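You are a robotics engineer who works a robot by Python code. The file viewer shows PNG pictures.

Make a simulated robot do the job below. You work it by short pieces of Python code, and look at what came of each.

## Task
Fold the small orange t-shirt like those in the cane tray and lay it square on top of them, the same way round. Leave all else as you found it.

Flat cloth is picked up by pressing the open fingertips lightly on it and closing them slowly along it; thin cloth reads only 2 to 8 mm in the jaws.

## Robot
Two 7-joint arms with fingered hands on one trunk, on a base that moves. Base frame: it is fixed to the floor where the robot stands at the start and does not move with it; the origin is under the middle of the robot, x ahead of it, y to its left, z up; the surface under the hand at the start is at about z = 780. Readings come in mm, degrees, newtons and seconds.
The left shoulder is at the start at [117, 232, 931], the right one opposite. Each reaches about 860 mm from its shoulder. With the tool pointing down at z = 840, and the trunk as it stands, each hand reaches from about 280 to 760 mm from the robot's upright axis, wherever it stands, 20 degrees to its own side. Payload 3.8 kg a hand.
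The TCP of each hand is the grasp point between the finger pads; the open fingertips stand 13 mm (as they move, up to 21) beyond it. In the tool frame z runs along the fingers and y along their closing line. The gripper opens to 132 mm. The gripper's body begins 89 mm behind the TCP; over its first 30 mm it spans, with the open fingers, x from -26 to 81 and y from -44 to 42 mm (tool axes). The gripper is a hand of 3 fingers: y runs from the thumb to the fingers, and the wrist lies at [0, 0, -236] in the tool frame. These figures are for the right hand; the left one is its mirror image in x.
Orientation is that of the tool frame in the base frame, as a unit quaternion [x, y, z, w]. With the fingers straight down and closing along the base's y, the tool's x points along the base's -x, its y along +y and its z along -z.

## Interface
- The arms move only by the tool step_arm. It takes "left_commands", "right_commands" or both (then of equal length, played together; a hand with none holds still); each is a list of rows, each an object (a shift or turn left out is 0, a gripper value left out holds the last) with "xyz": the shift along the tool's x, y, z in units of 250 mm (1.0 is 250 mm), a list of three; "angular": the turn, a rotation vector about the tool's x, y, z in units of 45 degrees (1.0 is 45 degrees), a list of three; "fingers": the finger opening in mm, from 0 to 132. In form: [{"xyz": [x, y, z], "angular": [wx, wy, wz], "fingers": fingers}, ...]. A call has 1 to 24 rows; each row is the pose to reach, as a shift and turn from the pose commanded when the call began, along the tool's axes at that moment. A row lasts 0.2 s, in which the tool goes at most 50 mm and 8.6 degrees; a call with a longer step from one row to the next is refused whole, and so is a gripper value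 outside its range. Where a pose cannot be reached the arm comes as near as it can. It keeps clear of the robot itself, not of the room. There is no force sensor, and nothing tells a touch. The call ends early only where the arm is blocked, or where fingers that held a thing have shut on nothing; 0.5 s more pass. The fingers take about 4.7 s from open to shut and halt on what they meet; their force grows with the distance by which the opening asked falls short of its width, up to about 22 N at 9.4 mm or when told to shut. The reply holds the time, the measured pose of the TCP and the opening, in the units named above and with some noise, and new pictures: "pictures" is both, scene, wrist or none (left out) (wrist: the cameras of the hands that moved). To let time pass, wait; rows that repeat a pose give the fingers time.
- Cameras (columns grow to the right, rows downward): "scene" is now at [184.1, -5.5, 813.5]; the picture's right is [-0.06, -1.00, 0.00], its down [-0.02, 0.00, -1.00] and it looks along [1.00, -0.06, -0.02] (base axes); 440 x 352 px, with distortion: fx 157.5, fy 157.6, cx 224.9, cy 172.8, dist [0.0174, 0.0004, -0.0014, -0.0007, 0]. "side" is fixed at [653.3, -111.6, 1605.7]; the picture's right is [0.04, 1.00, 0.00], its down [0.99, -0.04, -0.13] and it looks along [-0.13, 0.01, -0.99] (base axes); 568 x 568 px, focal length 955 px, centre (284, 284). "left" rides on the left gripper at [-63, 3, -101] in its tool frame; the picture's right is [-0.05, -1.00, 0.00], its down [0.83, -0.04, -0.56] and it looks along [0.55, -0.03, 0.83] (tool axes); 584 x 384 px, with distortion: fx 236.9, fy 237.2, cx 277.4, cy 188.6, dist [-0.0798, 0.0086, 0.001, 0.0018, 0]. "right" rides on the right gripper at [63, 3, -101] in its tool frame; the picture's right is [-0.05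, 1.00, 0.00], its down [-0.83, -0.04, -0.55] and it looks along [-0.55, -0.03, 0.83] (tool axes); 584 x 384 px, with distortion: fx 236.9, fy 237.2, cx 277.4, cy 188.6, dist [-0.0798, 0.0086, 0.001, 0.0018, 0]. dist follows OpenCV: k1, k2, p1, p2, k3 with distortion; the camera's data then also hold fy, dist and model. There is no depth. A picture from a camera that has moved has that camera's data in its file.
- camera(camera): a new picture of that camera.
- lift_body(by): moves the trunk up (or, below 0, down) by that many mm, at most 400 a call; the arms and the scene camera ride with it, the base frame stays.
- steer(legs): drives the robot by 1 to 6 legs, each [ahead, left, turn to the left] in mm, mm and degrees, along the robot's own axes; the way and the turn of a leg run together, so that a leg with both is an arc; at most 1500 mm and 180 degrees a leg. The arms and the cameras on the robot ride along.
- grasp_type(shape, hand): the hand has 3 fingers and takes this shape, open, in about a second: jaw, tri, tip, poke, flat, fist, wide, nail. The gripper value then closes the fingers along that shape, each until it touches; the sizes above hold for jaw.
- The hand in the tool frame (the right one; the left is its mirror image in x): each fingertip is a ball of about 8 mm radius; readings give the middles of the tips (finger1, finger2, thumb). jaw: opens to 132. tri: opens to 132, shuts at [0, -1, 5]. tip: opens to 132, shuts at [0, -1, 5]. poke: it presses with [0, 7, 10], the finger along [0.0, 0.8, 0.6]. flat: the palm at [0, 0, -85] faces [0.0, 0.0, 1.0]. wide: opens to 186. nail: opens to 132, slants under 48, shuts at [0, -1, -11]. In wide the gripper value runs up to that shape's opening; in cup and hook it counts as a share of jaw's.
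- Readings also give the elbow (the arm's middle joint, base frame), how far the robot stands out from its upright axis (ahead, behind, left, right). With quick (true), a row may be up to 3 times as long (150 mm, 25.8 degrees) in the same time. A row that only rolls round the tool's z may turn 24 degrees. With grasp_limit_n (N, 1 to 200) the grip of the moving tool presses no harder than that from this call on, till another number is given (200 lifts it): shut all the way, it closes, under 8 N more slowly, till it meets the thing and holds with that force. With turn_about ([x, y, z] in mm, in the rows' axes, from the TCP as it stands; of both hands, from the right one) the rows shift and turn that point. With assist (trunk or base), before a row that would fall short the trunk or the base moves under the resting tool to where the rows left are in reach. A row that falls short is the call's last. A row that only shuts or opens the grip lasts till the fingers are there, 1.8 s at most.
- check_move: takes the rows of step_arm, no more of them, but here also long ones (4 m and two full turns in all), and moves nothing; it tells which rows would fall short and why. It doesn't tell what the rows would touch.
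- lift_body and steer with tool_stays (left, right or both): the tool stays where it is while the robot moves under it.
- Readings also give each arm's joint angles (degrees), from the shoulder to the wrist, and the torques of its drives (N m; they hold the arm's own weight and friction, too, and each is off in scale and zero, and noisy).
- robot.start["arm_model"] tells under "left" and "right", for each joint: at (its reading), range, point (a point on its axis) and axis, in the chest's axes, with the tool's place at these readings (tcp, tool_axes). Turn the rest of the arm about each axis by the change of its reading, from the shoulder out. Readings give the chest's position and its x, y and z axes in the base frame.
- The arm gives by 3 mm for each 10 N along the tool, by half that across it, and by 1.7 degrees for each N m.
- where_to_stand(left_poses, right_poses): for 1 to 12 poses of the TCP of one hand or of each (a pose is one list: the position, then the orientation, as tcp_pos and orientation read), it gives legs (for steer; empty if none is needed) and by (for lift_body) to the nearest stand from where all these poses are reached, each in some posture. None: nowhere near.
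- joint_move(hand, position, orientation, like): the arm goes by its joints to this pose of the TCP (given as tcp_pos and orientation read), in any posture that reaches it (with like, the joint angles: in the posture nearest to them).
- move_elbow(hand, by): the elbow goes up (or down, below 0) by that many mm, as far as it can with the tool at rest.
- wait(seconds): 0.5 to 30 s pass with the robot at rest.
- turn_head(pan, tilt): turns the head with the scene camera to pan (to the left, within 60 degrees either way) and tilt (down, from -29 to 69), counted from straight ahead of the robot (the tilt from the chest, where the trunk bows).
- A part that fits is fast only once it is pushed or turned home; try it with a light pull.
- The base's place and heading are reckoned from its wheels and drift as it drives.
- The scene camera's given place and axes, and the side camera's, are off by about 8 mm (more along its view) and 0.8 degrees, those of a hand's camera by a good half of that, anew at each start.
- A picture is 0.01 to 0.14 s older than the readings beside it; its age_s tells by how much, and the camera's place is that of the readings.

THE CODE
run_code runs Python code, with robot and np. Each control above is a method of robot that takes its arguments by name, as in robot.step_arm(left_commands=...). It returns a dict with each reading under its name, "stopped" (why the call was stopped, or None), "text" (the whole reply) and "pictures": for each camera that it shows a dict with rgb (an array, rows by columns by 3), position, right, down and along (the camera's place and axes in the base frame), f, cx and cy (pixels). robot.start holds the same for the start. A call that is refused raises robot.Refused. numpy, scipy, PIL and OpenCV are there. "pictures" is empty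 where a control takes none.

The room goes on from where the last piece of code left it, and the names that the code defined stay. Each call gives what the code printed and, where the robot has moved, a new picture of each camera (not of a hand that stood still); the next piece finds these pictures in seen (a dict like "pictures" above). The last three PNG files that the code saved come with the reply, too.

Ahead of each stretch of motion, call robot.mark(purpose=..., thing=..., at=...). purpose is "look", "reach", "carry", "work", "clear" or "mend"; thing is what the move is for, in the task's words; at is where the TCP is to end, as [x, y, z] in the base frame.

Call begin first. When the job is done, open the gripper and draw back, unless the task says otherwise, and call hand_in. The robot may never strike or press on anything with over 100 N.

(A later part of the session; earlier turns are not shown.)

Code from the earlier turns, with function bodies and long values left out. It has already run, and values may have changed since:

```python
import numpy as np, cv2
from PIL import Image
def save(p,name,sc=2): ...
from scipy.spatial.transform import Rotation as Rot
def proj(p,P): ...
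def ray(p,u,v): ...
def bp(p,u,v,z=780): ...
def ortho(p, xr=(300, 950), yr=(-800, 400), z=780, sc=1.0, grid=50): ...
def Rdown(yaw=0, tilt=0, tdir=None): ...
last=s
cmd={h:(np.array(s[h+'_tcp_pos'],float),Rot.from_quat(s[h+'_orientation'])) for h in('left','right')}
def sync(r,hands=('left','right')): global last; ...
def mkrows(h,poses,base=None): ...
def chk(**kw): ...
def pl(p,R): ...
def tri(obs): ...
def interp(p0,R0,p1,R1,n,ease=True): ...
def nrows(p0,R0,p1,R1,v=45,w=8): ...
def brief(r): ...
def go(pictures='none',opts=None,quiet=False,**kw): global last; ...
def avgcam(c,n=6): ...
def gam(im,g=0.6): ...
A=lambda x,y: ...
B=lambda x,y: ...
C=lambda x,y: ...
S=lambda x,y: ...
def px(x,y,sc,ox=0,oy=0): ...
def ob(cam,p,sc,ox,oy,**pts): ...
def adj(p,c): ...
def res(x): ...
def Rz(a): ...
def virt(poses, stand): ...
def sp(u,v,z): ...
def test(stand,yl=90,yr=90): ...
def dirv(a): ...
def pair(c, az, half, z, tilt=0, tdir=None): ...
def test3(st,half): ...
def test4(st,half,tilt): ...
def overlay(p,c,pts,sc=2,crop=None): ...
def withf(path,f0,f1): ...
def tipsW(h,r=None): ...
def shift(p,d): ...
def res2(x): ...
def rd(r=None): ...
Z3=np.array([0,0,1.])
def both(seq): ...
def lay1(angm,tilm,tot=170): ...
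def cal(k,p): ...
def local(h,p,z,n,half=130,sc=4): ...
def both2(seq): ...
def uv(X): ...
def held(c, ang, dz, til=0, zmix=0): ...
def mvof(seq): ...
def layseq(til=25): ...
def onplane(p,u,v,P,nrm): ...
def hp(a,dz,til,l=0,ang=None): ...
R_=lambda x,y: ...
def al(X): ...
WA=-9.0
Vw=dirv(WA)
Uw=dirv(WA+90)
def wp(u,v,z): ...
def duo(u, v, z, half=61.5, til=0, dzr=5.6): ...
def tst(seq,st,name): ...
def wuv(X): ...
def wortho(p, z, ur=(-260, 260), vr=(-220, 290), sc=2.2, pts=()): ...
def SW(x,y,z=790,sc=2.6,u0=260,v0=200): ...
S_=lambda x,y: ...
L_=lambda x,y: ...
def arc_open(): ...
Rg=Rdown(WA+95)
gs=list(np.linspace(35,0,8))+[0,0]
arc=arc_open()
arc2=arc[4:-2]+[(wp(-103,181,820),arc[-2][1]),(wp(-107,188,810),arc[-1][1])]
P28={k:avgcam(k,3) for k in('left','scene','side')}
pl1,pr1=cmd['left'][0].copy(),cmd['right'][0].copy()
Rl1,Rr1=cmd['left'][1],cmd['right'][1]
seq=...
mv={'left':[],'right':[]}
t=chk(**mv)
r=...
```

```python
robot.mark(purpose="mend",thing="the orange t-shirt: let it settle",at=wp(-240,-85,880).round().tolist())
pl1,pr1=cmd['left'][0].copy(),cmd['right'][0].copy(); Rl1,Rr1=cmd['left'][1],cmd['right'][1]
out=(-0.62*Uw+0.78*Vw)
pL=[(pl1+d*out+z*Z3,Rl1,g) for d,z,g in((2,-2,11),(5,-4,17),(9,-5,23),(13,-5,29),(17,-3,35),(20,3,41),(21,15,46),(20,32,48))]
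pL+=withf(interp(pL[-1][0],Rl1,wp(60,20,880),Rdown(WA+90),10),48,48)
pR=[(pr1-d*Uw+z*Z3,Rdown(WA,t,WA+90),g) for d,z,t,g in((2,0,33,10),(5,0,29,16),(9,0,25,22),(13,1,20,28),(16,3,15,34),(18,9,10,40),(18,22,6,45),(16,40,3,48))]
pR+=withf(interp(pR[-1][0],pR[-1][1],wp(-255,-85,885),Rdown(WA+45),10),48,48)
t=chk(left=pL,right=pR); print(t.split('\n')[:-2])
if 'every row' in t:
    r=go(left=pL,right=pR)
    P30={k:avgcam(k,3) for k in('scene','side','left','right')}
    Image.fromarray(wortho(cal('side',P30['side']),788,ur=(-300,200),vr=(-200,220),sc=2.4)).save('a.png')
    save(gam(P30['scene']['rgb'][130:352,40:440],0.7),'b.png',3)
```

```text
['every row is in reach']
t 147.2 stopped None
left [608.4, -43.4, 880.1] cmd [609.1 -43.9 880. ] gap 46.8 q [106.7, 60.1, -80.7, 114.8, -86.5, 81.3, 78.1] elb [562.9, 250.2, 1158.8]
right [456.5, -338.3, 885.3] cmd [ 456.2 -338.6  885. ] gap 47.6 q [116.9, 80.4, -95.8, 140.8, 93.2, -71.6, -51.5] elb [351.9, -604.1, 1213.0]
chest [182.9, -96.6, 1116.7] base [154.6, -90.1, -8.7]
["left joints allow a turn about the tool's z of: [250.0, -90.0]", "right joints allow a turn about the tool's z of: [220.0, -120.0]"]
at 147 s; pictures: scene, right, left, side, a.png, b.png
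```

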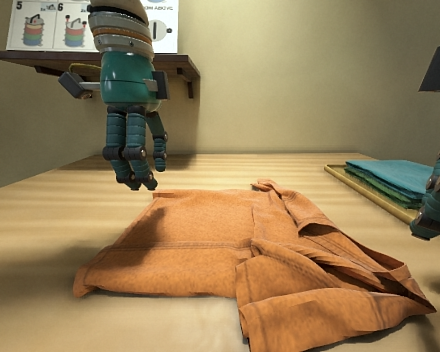

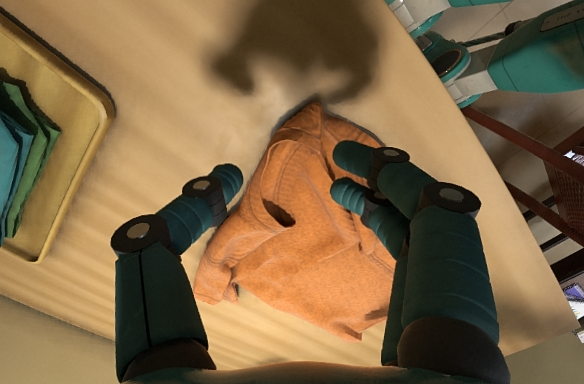

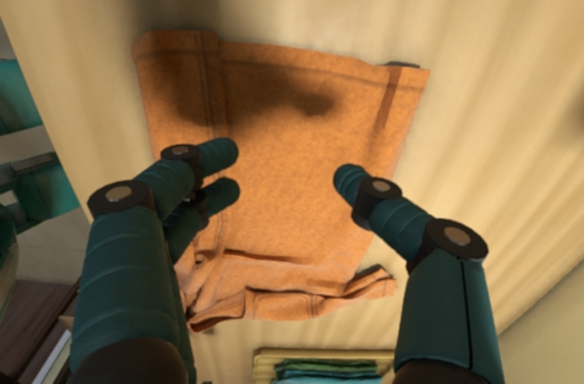

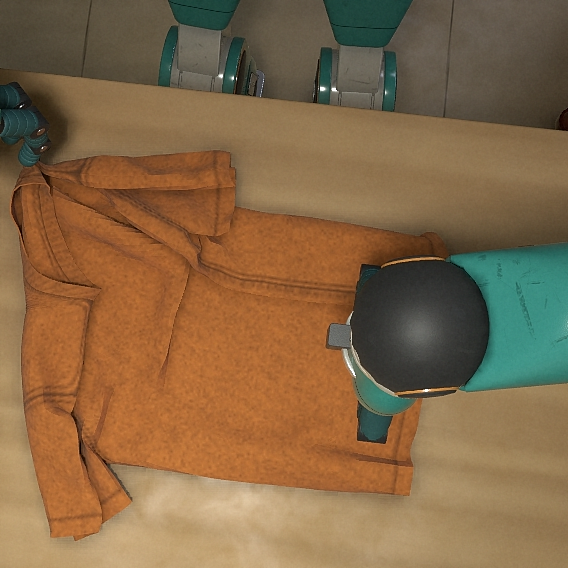

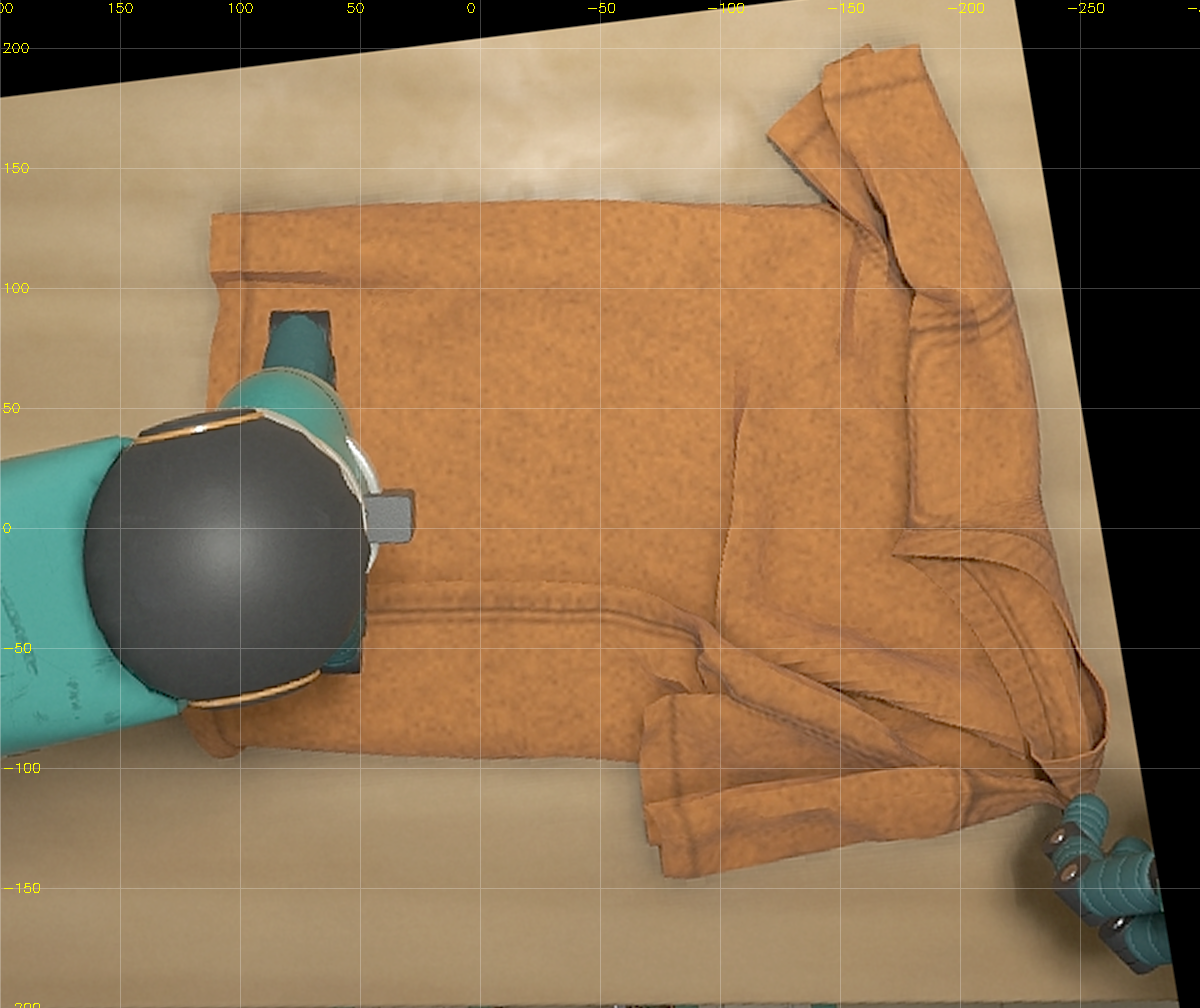

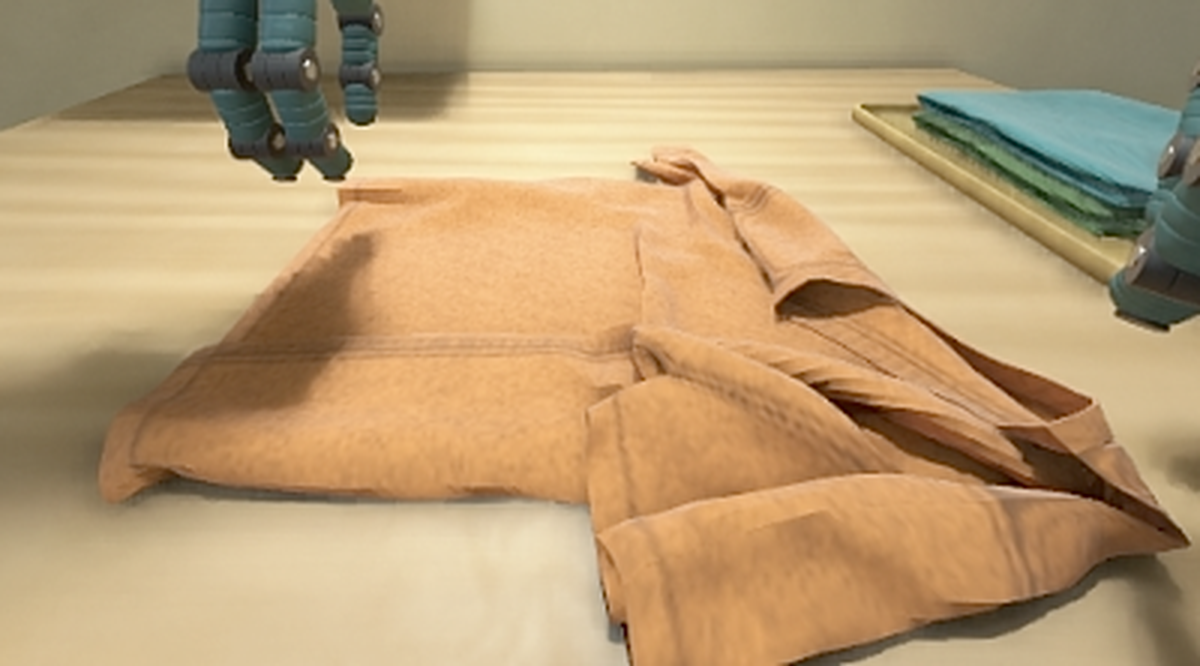

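```python
S=avgcam('side',6); Lc=avgcam('left',4); Rc=avgcam('right',4); Sc=avgcam('scene',4)
Image.fromarray(wortho(cal('side',S),783,ur=(-380,200),vr=(-230,290),sc=2.0)).save('a.png')
im=np.vstack([gam(Lc['rgb'],0.75),gam(Rc['rgb'],0.75)])
save(im,'b.png',2)
save(Sc,'c.png',2)
brief(last)
```

```text
t 147.2 stopped None
left [608.4, -43.4, 880.1] cmd [609.1 -43.9 880. ] gap 46.8 q [106.7, 60.1, -80.7, 114.8, -86.5, 81.3, 78.1] elb [562.9, 250.2, 1158.8]
right [456.5, -338.3, 885.3] cmd [ 456.2 -338.6  885. ] gap 47.6 q [116.9, 80.4, -95.8, 140.8, 93.2, -71.6, -51.5] elb [351.9, -604.1, 1213.0]
chest [182.9, -96.6, 1116.7] base [154.6, -90.1, -8.7]
["left joints allow a turn about the tool's z of: [250.0, -90.0]", "right joints allow a turn about the tool's z of: [220.0, -120.0]"]
at 147 s; pictures: a.png, b.png, c.png
```

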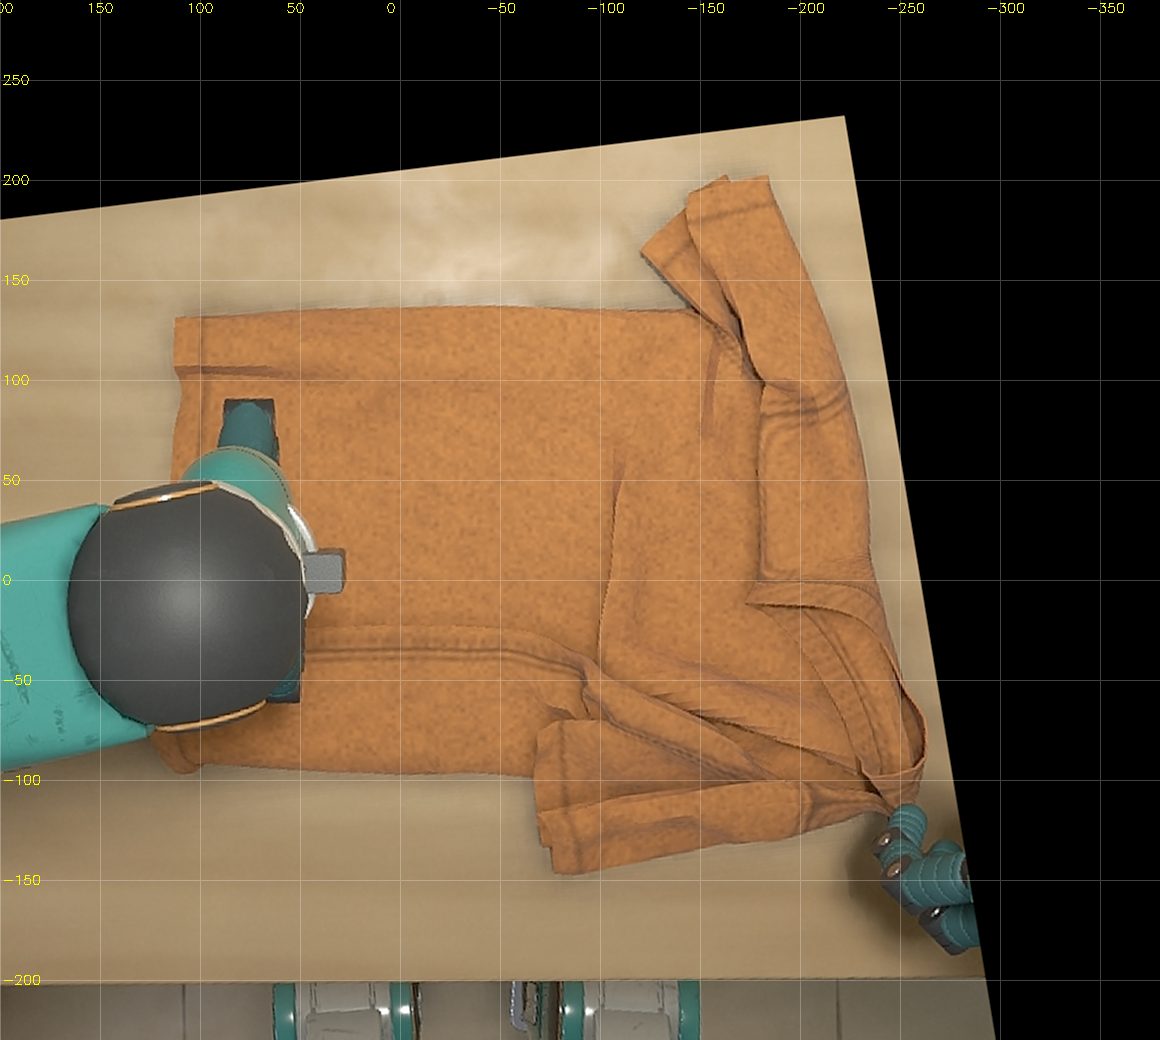

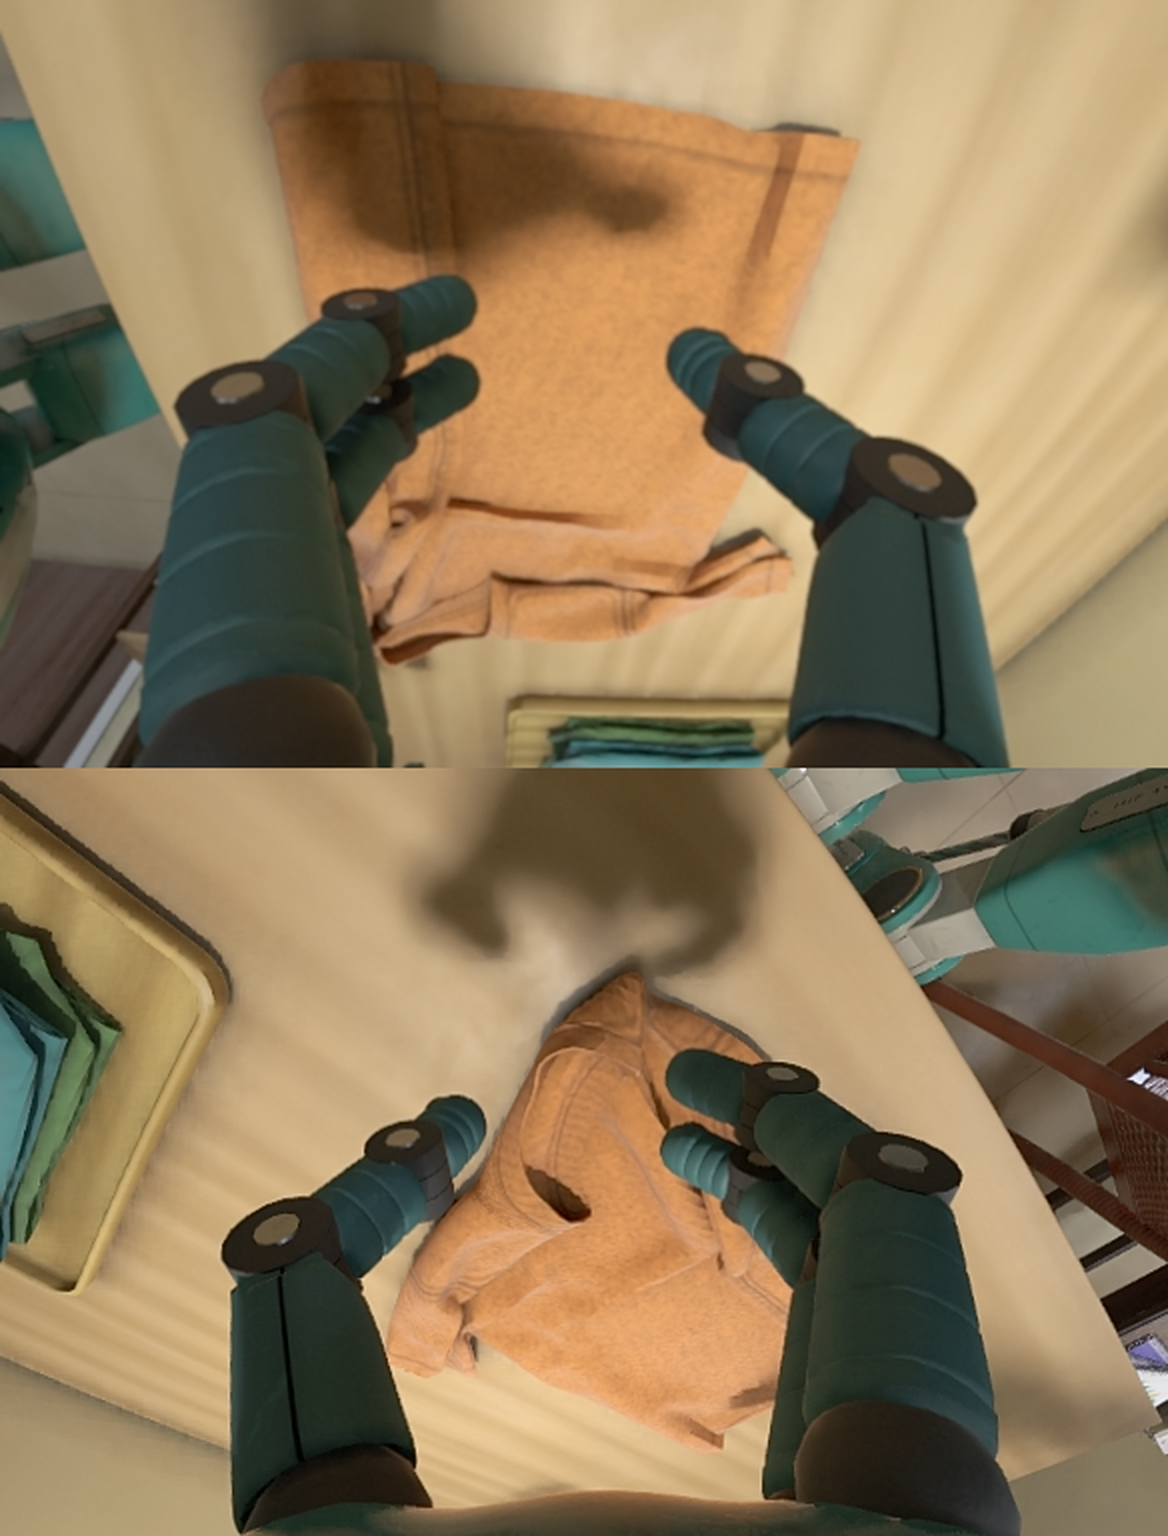

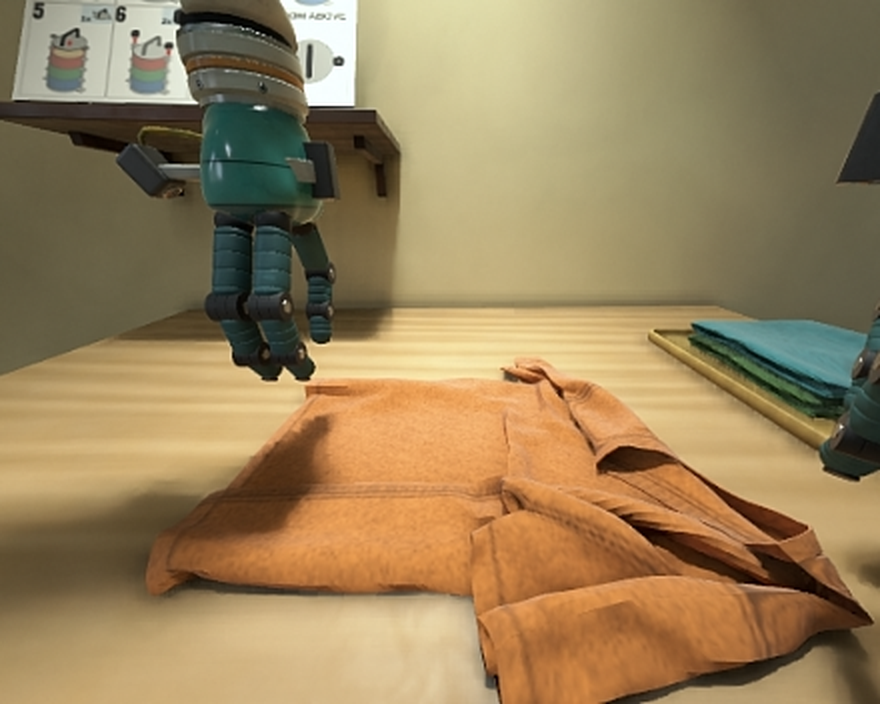

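```python
RL=Rdown(WA+90); RRm=Rdown(WA-90)
pL,R0L=cmd['left']; pR,R0R=cmd['right']
n=20
Lp=interp(pL,R0L,wp(70,40,812),RL,n)
Rp=interp(pR,R0R,wp(-154,46,822),RRm,n,ease=False)
Lp=withf(Lp,48,50); Rp=withf(Rp,48,64)
print(chk(left=Lp,right=Rp))
print(last['text'])
```

```text
every row is in reach
left fingertips at the last pose, as now bent (base frame): [[600.0, -20.0, 806.0], [596.0, -44.0, 806.0], [663.0, -42.0, 807.0]]
right fingertips at the last pose, as now bent (base frame): [[635.0, -252.0, 817.0], [631.0, -276.0, 817.0], [569.0, -254.0, 818.0]]
time: 147.2
left_tcp_pos: [608.4, -43.4, 880.1]
left_orientation: [-0.651, 0.759, 0.0, -0.002]
left_finger_gap: 46.8
left_shape: jaw
left_fingertips: [[-12.4, 32.3, 6.2], [12.2, 32.8, 6.0], [0.1, -33.0, 4.6]]
left_joint angles: [106.7, 60.1, -80.7, 114.8, -86.5, 81.3, 78.1]
left_joint torques: [11.15, 2.95, 8.23, 0.13, -0.05, 0.15, -0.01]
left_elbow: [562.9, 250.2, 1158.8]
right_tcp_pos: [456.5, -338.3, 885.3]
right_orientation: [-0.309, 0.951, 0.001, 0.001]
right_finger_gap: 47.6
right_shape: jaw
right_fingertips: [[12.8, 31.5, 4.9], [-12.4, 32.1, 5.3], [-0.2, -33.0, 4.0]]
right_joint angles: [116.9, 80.4, -95.8, 140.8, 93.2, -71.6, -51.5]
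right_joint torques: [9.68, 2.27, 4.65, -0.96, 0.05, 0.1, 0.0]
right_elbow: [351.9, -604.1, 1213.0]
left joints allow a turn about the tool's z of: [250.0, -90.0]
right joints allow a turn about the tool's z of: [220.0, -120.0]
trunk travel left (down, up): [-414.0, 67.0]
robot x, y, heading: [154.6, -90.1, -8.7]
stands out: [510.0, 280.0, 470.0, 550.0]
chest position: [182.9, -96.6, 1116.7]
chest axes: [[0.9176, -0.1442, -0.3705], [0.1552, 0.9879, -0.0001], [0.366, -0.0574, 0.9288]]
head pan, tilt: [0.0, 22.1]
at 147 s; pictures: scene, side
```

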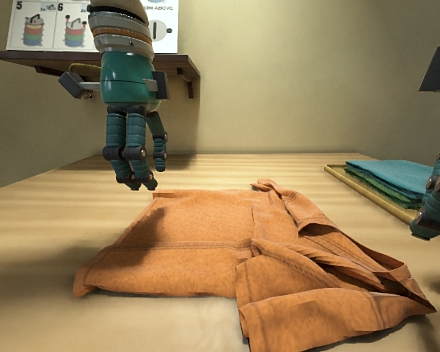

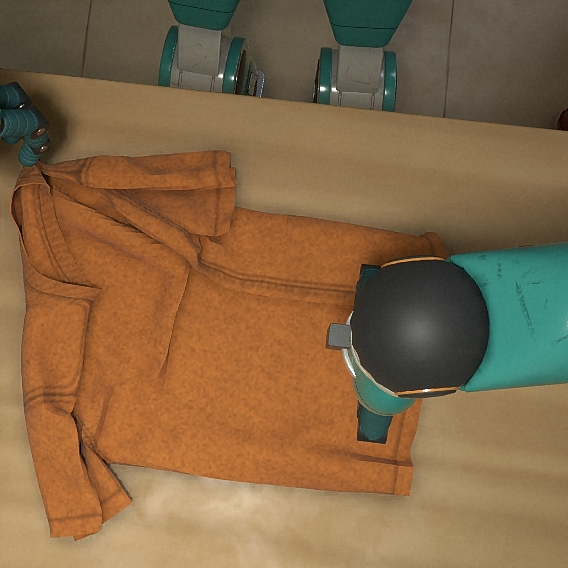

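```python
robot.mark(purpose='mend',thing='orange t-shirt',at=[float(x) for x in wp(-154,46,797)])
n=18
Lp=withf(interp(pL,R0L,wp(70,40,815),RL,n),48,50)
Rp=interp(pR,R0R,wp(-154,46,822),RRm,n,ease=False)
Rp=[(np.array([q[0][0],q[0][1],885-63*((i+1)/n)**2.5]),q[1]) for i,q in enumerate(Rp)]
Rp=withf(Rp,48,64)
r=go(left=Lp,right=Rp)
Rc=avgcam('right',4); S=avgcam('side',4)
Image.fromarray(wortho(cal('right',Rc),786,ur=(-80,-300)[::-1],vr=(-80,170),sc=4,pts=tipsW('right'))).save('a.png')
save(gam(Rc['rgb'],0.75),'b.png',2)
print([wuv(t) for t in tipsW('right')]); rd()
```

```text
t 151.3 stopped None
left [630.2, -36.8, 815.7] cmd [630.5 -37.1 815. ] gap 48.2 q [101.4, 57.7, -85.1, 109.2, -92.7, 75.6, 74.2] elb [567.0, 246.0, 1126.9]
right [601.6, -259.0, 822.4] cmd [ 601.3 -259.3  822. ] gap 63.0 q [115.4, 51.8, -100.7, 105.5, 95.6, -65.5, 75.8] elb [466.9, -497.9, 1178.9]
chest [183.0, -96.6, 1116.5] base [154.6, -90.1, -8.7]
["left joints allow a turn about the tool's z of: [240.0, -100.0]", "right joints allow a turn about the tool's z of: [100.0, -240.0]"]
[array([-142.,   84.,  818.]), array([-166.,   86.,  817.]), array([-154.,    6.,  819.])]
left dz 0.7 z 815.7 gap 48.2 tips [[-11.8, 33.0, 6.2], [12.2, 33.4, 5.9], [0.4, -34.2, 3.9]] tq [11.32, 3.29, 8.03, 0.57, -0.17, 0.03, -0.04]
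right dz 0.4 z 822.4 gap 63.0 tips [[12.2, 38.2, 4.5], [-12.2, 39.8, 4.9], [-0.3, -40.6, 3.7]] tq [15.23, 3.97, 5.99, -1.11, 0.07, -0.02, -0.06]
at 151 s; pictures: scene, right, left, side, a.png, b.png
```

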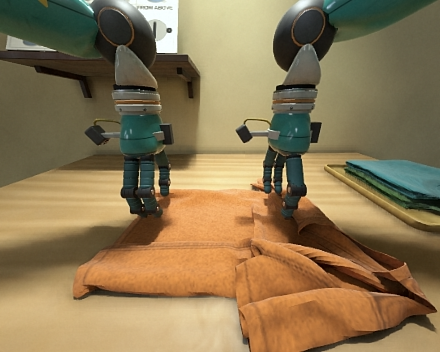

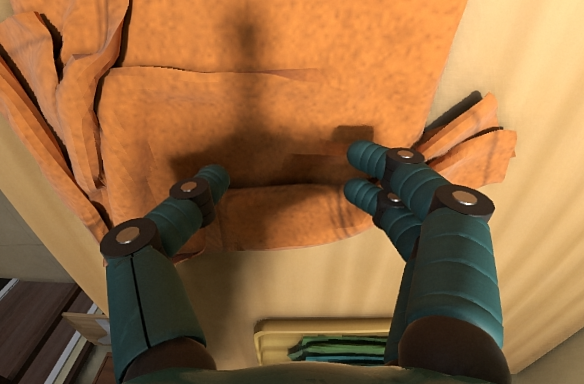

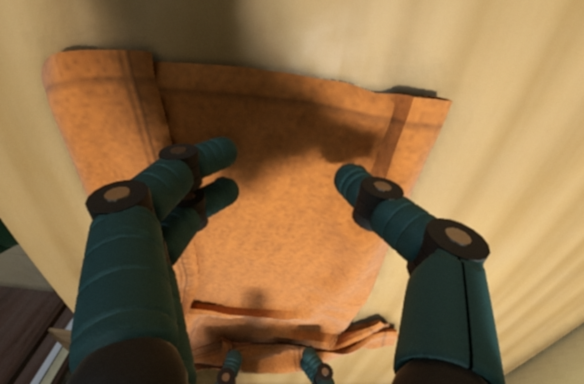

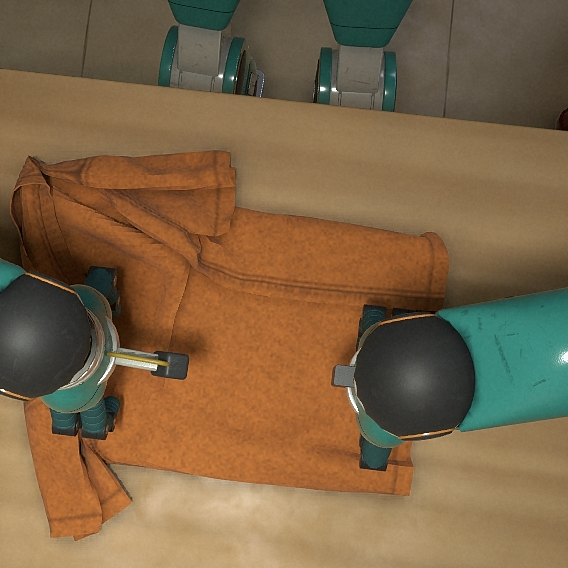

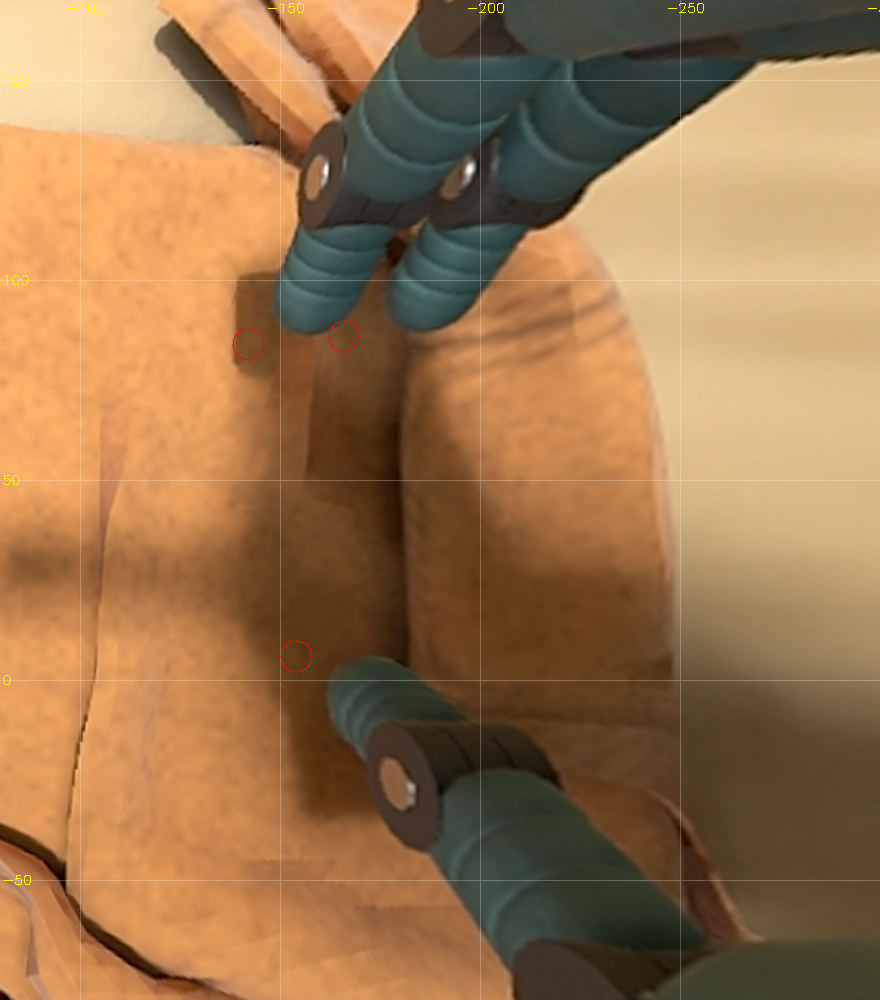

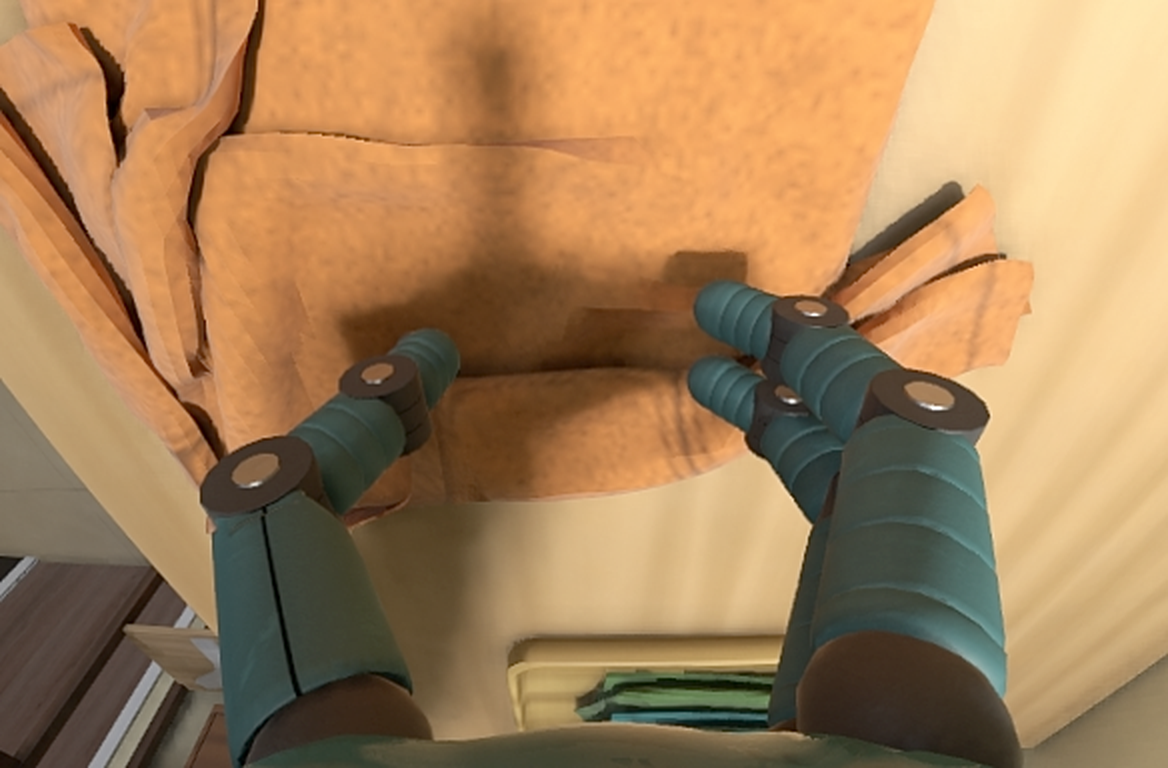

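```python
Lp=withf(interp(cmd['left'][0],RL,wp(70,40,790),RL,4),50,50)
Rp=withf(interp(cmd['right'][0],RRm,wp(-154,46,796.5),RRm,4),64,64)
Lp+= [(wp(70,40,790),RL,50)]; Rp+=[Rp[-1]]
r=go(left=Lp,right=Rp,quiet=True); rd()
Lp=[(wp(70,40,790),RL,f) for f in list(np.linspace(46,0,12))+[0,0]]
r=go(left=Lp,quiet=True); rd()
```

```text
left dz 2.3 z 792.3 gap 48.7 tips [[-12.2, 32.7, 4.8], [12.2, 33.2, 4.3], [0.4, -34.2, 3.9]] tq [10.06, 3.07, 6.45, 0.89, -0.14, -0.36, -0.03]
right dz 1.4 z 797.9 gap 63.0 tips [[12.2, 38.2, 4.5], [-12.2, 39.8, 4.9], [-0.3, -40.6, 3.7]] tq [14.57, 3.62, 4.72, -0.41, -0.02, 0.19, 0.0]
left dz 1.0 z 791.0 gap 10.6 tips [[-12.0, 10.1, 3.8], [12.0, 10.0, 4.9], [0.1, -7.7, 0.9]] tq [10.47, 3.73, 7.71, 0.04, -0.22, -0.02, -0.07]
right dz 1.5 z 798.0 gap 63.8 tips [[11.9, 41.7, 4.8], [-12.2, 39.8, 4.9], [-0.3, -40.6, 3.7]] tq [14.73, 2.94, 4.78, -0.59, 0.03, -0.05, 0.02]
at 156 s; pictures: scene, right, left, side
```

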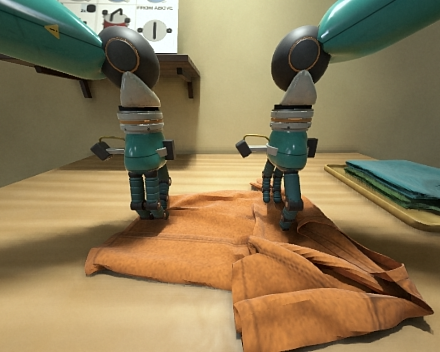

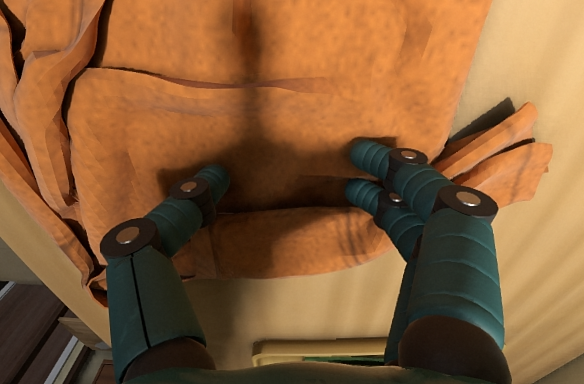

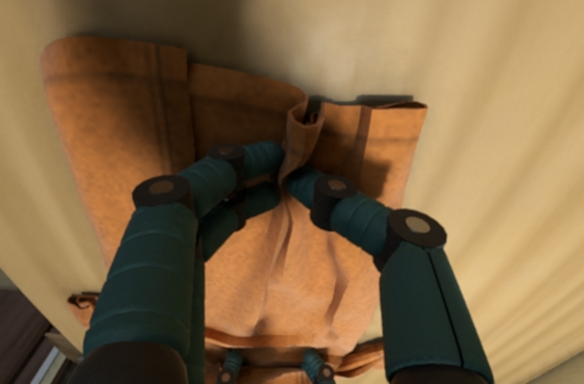

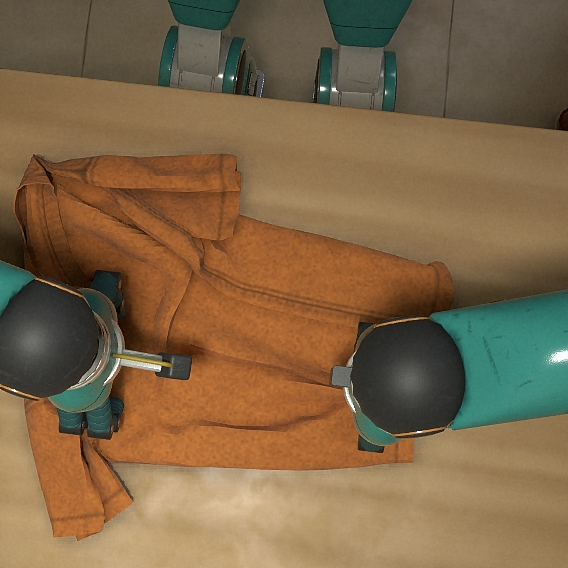

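```python
robot.mark(purpose='mend',thing='orange t-shirt collar',at=[float(x) for x in wp(-215,52,797)])
n=8
Lp=withf(interp(cmd['left'][0],RL,wp(135,44,797),RL,n),0,0)
Rp=withf(interp(wp(-154,46,797.2),RRm,wp(-184,49,797.2),RRm,n),64,64)
r=go(left=Lp,right=Rp,quiet=True); rd()
Rc=avgcam('right',3); save(gam(Rc['rgb'],0.75),'b.png',2)
```

```text
left dz 0.5 z 797.5 gap 10.1 tips [[-11.8, 9.2, 3.0], [11.9, 9.3, 3.9], [0.1, -7.7, 0.9]] tq [9.74, 5.7, 6.61, 0.2, -0.34, 1.11, 0.08]
right dz 1.4 z 798.6 gap 63.8 tips [[12.2, 40.4, 4.9], [-12.2, 39.8, 4.9], [-0.3, -40.6, 3.7]] tq [13.46, 4.63, 3.91, -0.91, -0.09, -0.64, 0.08]
at 158 s; pictures: scene, right, left, side, b.png
```

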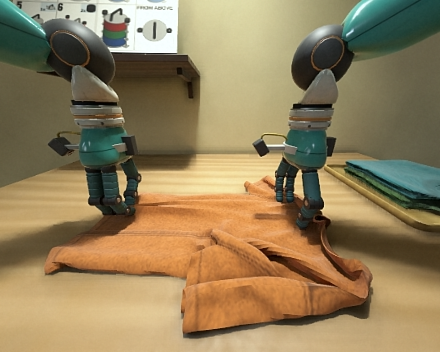

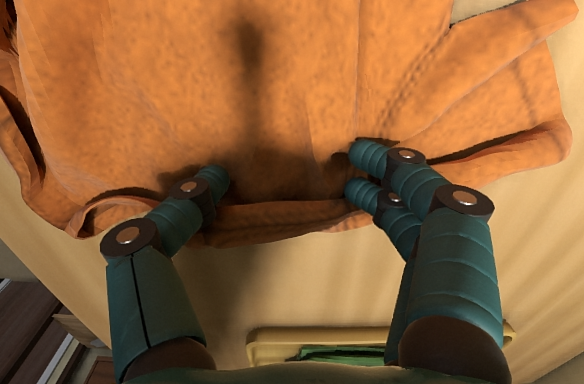

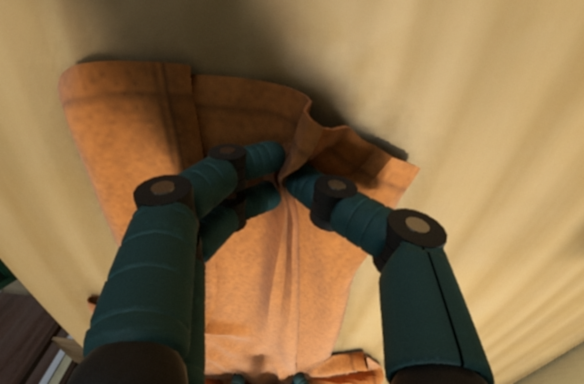

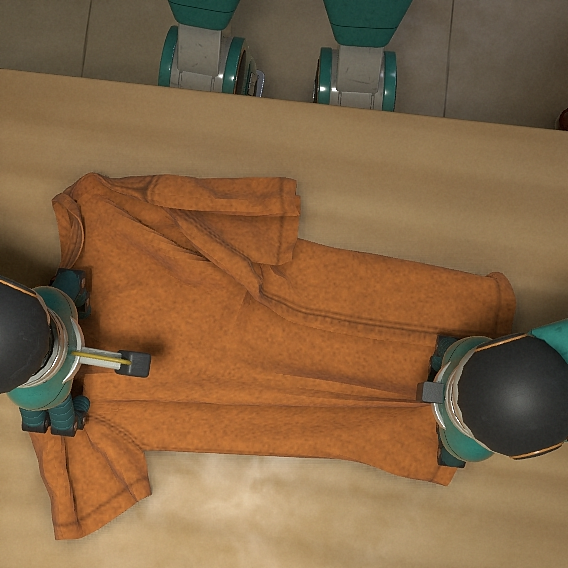

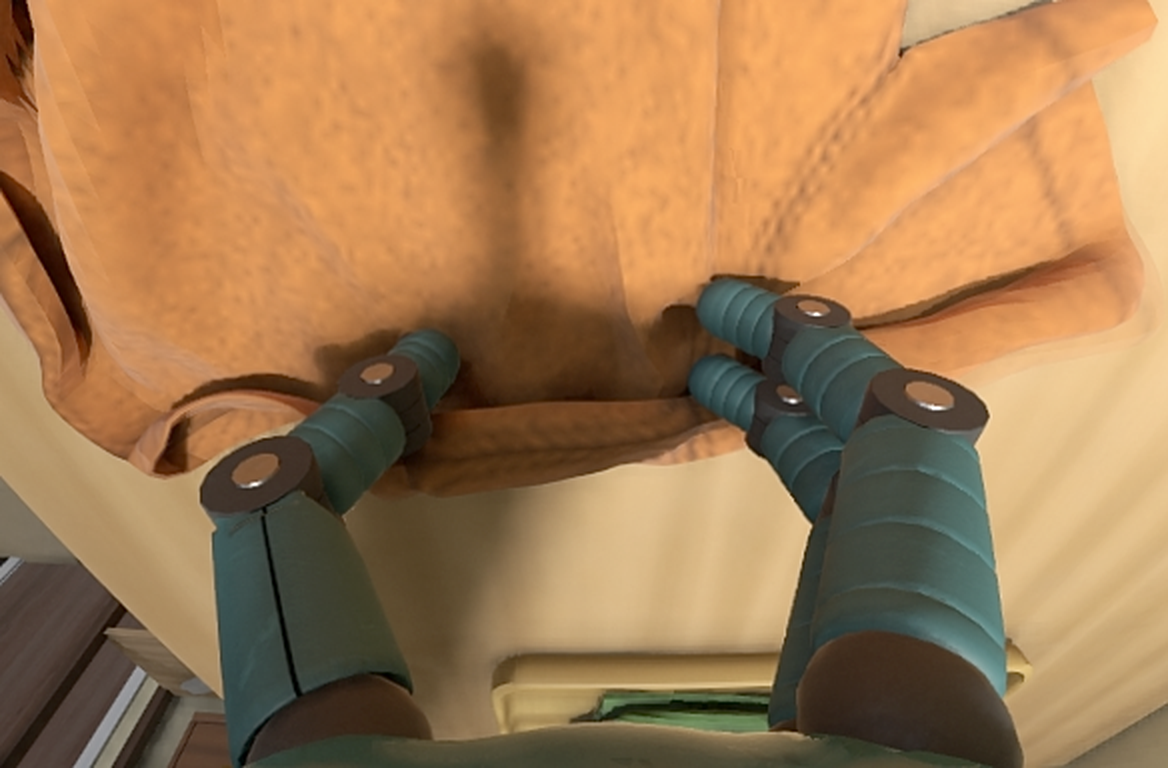

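```python
n=7
Lp=withf(interp(cmd['left'][0],RL,wp(150,46,797),RL,n),0,0)
Rp=withf(interp(wp(-184,49,797.6),RRm,wp(-228,52,797.6),RRm,n),64,64)
r=go(left=Lp,right=Rp,quiet=True); rd()
Rc=avgcam('right',3); save(gam(Rc['rgb'],0.75),'b.png',2)
```

```text
left dz 0.9 z 797.9 gap 8.4 tips [[-12.5, 9.5, 4.0], [11.9, 9.3, 3.9], [-0.7, -8.3, 1.5]] tq [10.25, 4.56, 7.58, 0.37, -0.25, 0.5, 0.03]
right dz 0.5 z 798.1 gap 63.8 tips [[12.2, 40.4, 4.9], [-12.2, 39.8, 4.9], [-0.3, -40.6, 3.7]] tq [14.59, 4.0, 4.94, -0.66, 0.05, -0.21, -0.06]
at 160 s; pictures: scene, right, left, side, b.png
```

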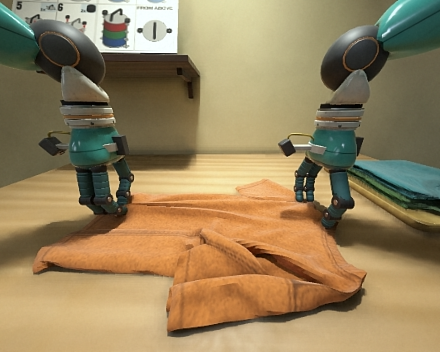

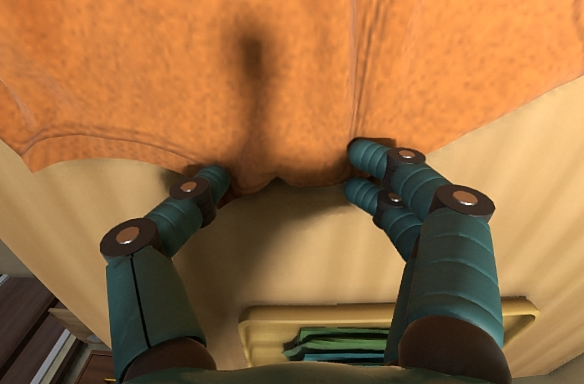

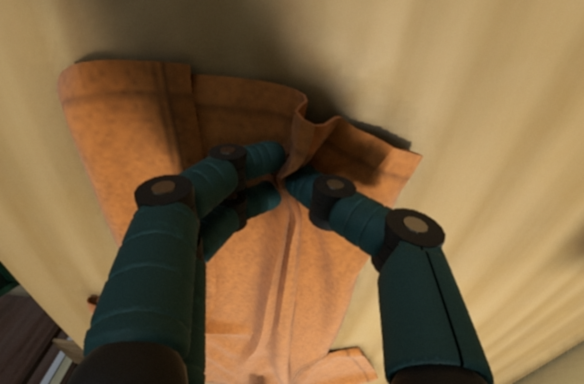

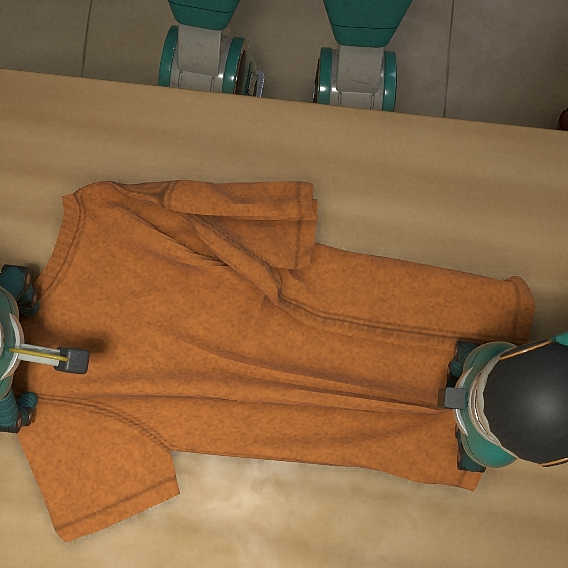

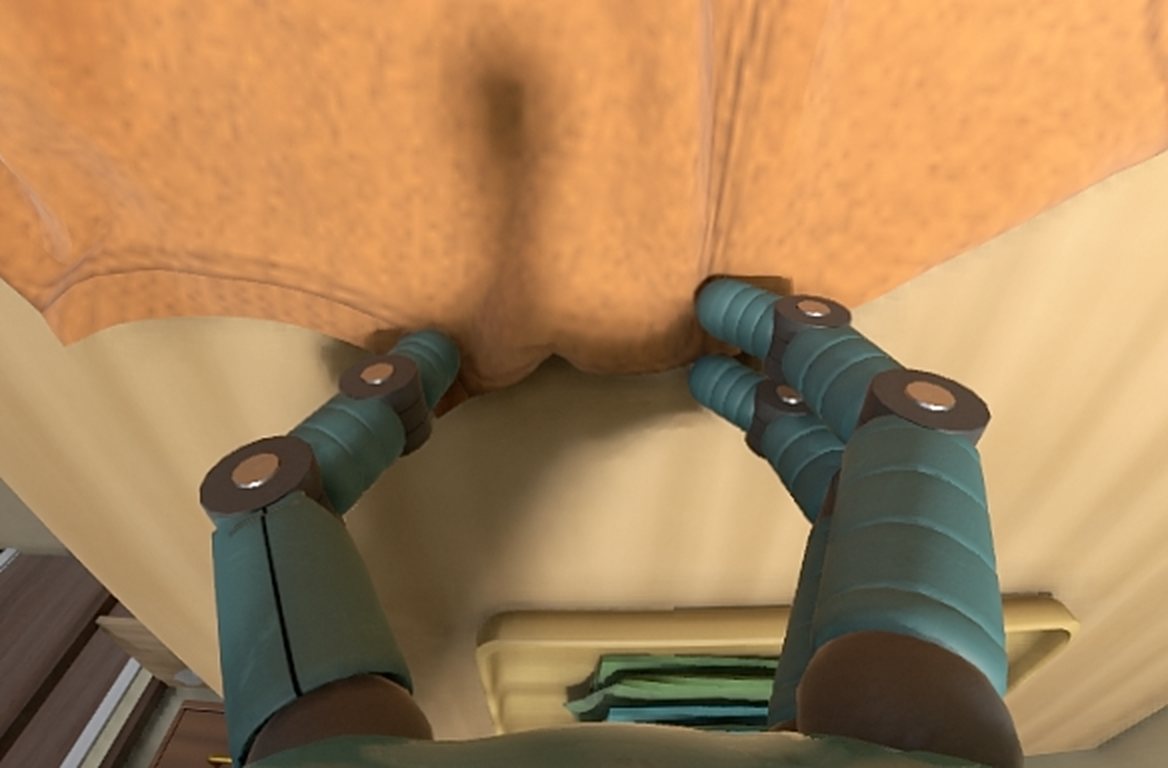

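```python
S=avgcam('side',6); Sc=avgcam('scene',6)
Image.fromarray(wortho(cal('side',S),783,ur=(-290,240),vr=(-200,240),sc=2.3)).save('a.png')
Image.fromarray(wortho(cal('side',S),788,ur=(-240,60),vr=(-140,50),sc=4.5)).save('b.png')
im=Sc['rgb'][170:352,20:420]; save(im,'c.png',3)
```

```text
at 160 s; pictures: a.png, b.png, c.png
```

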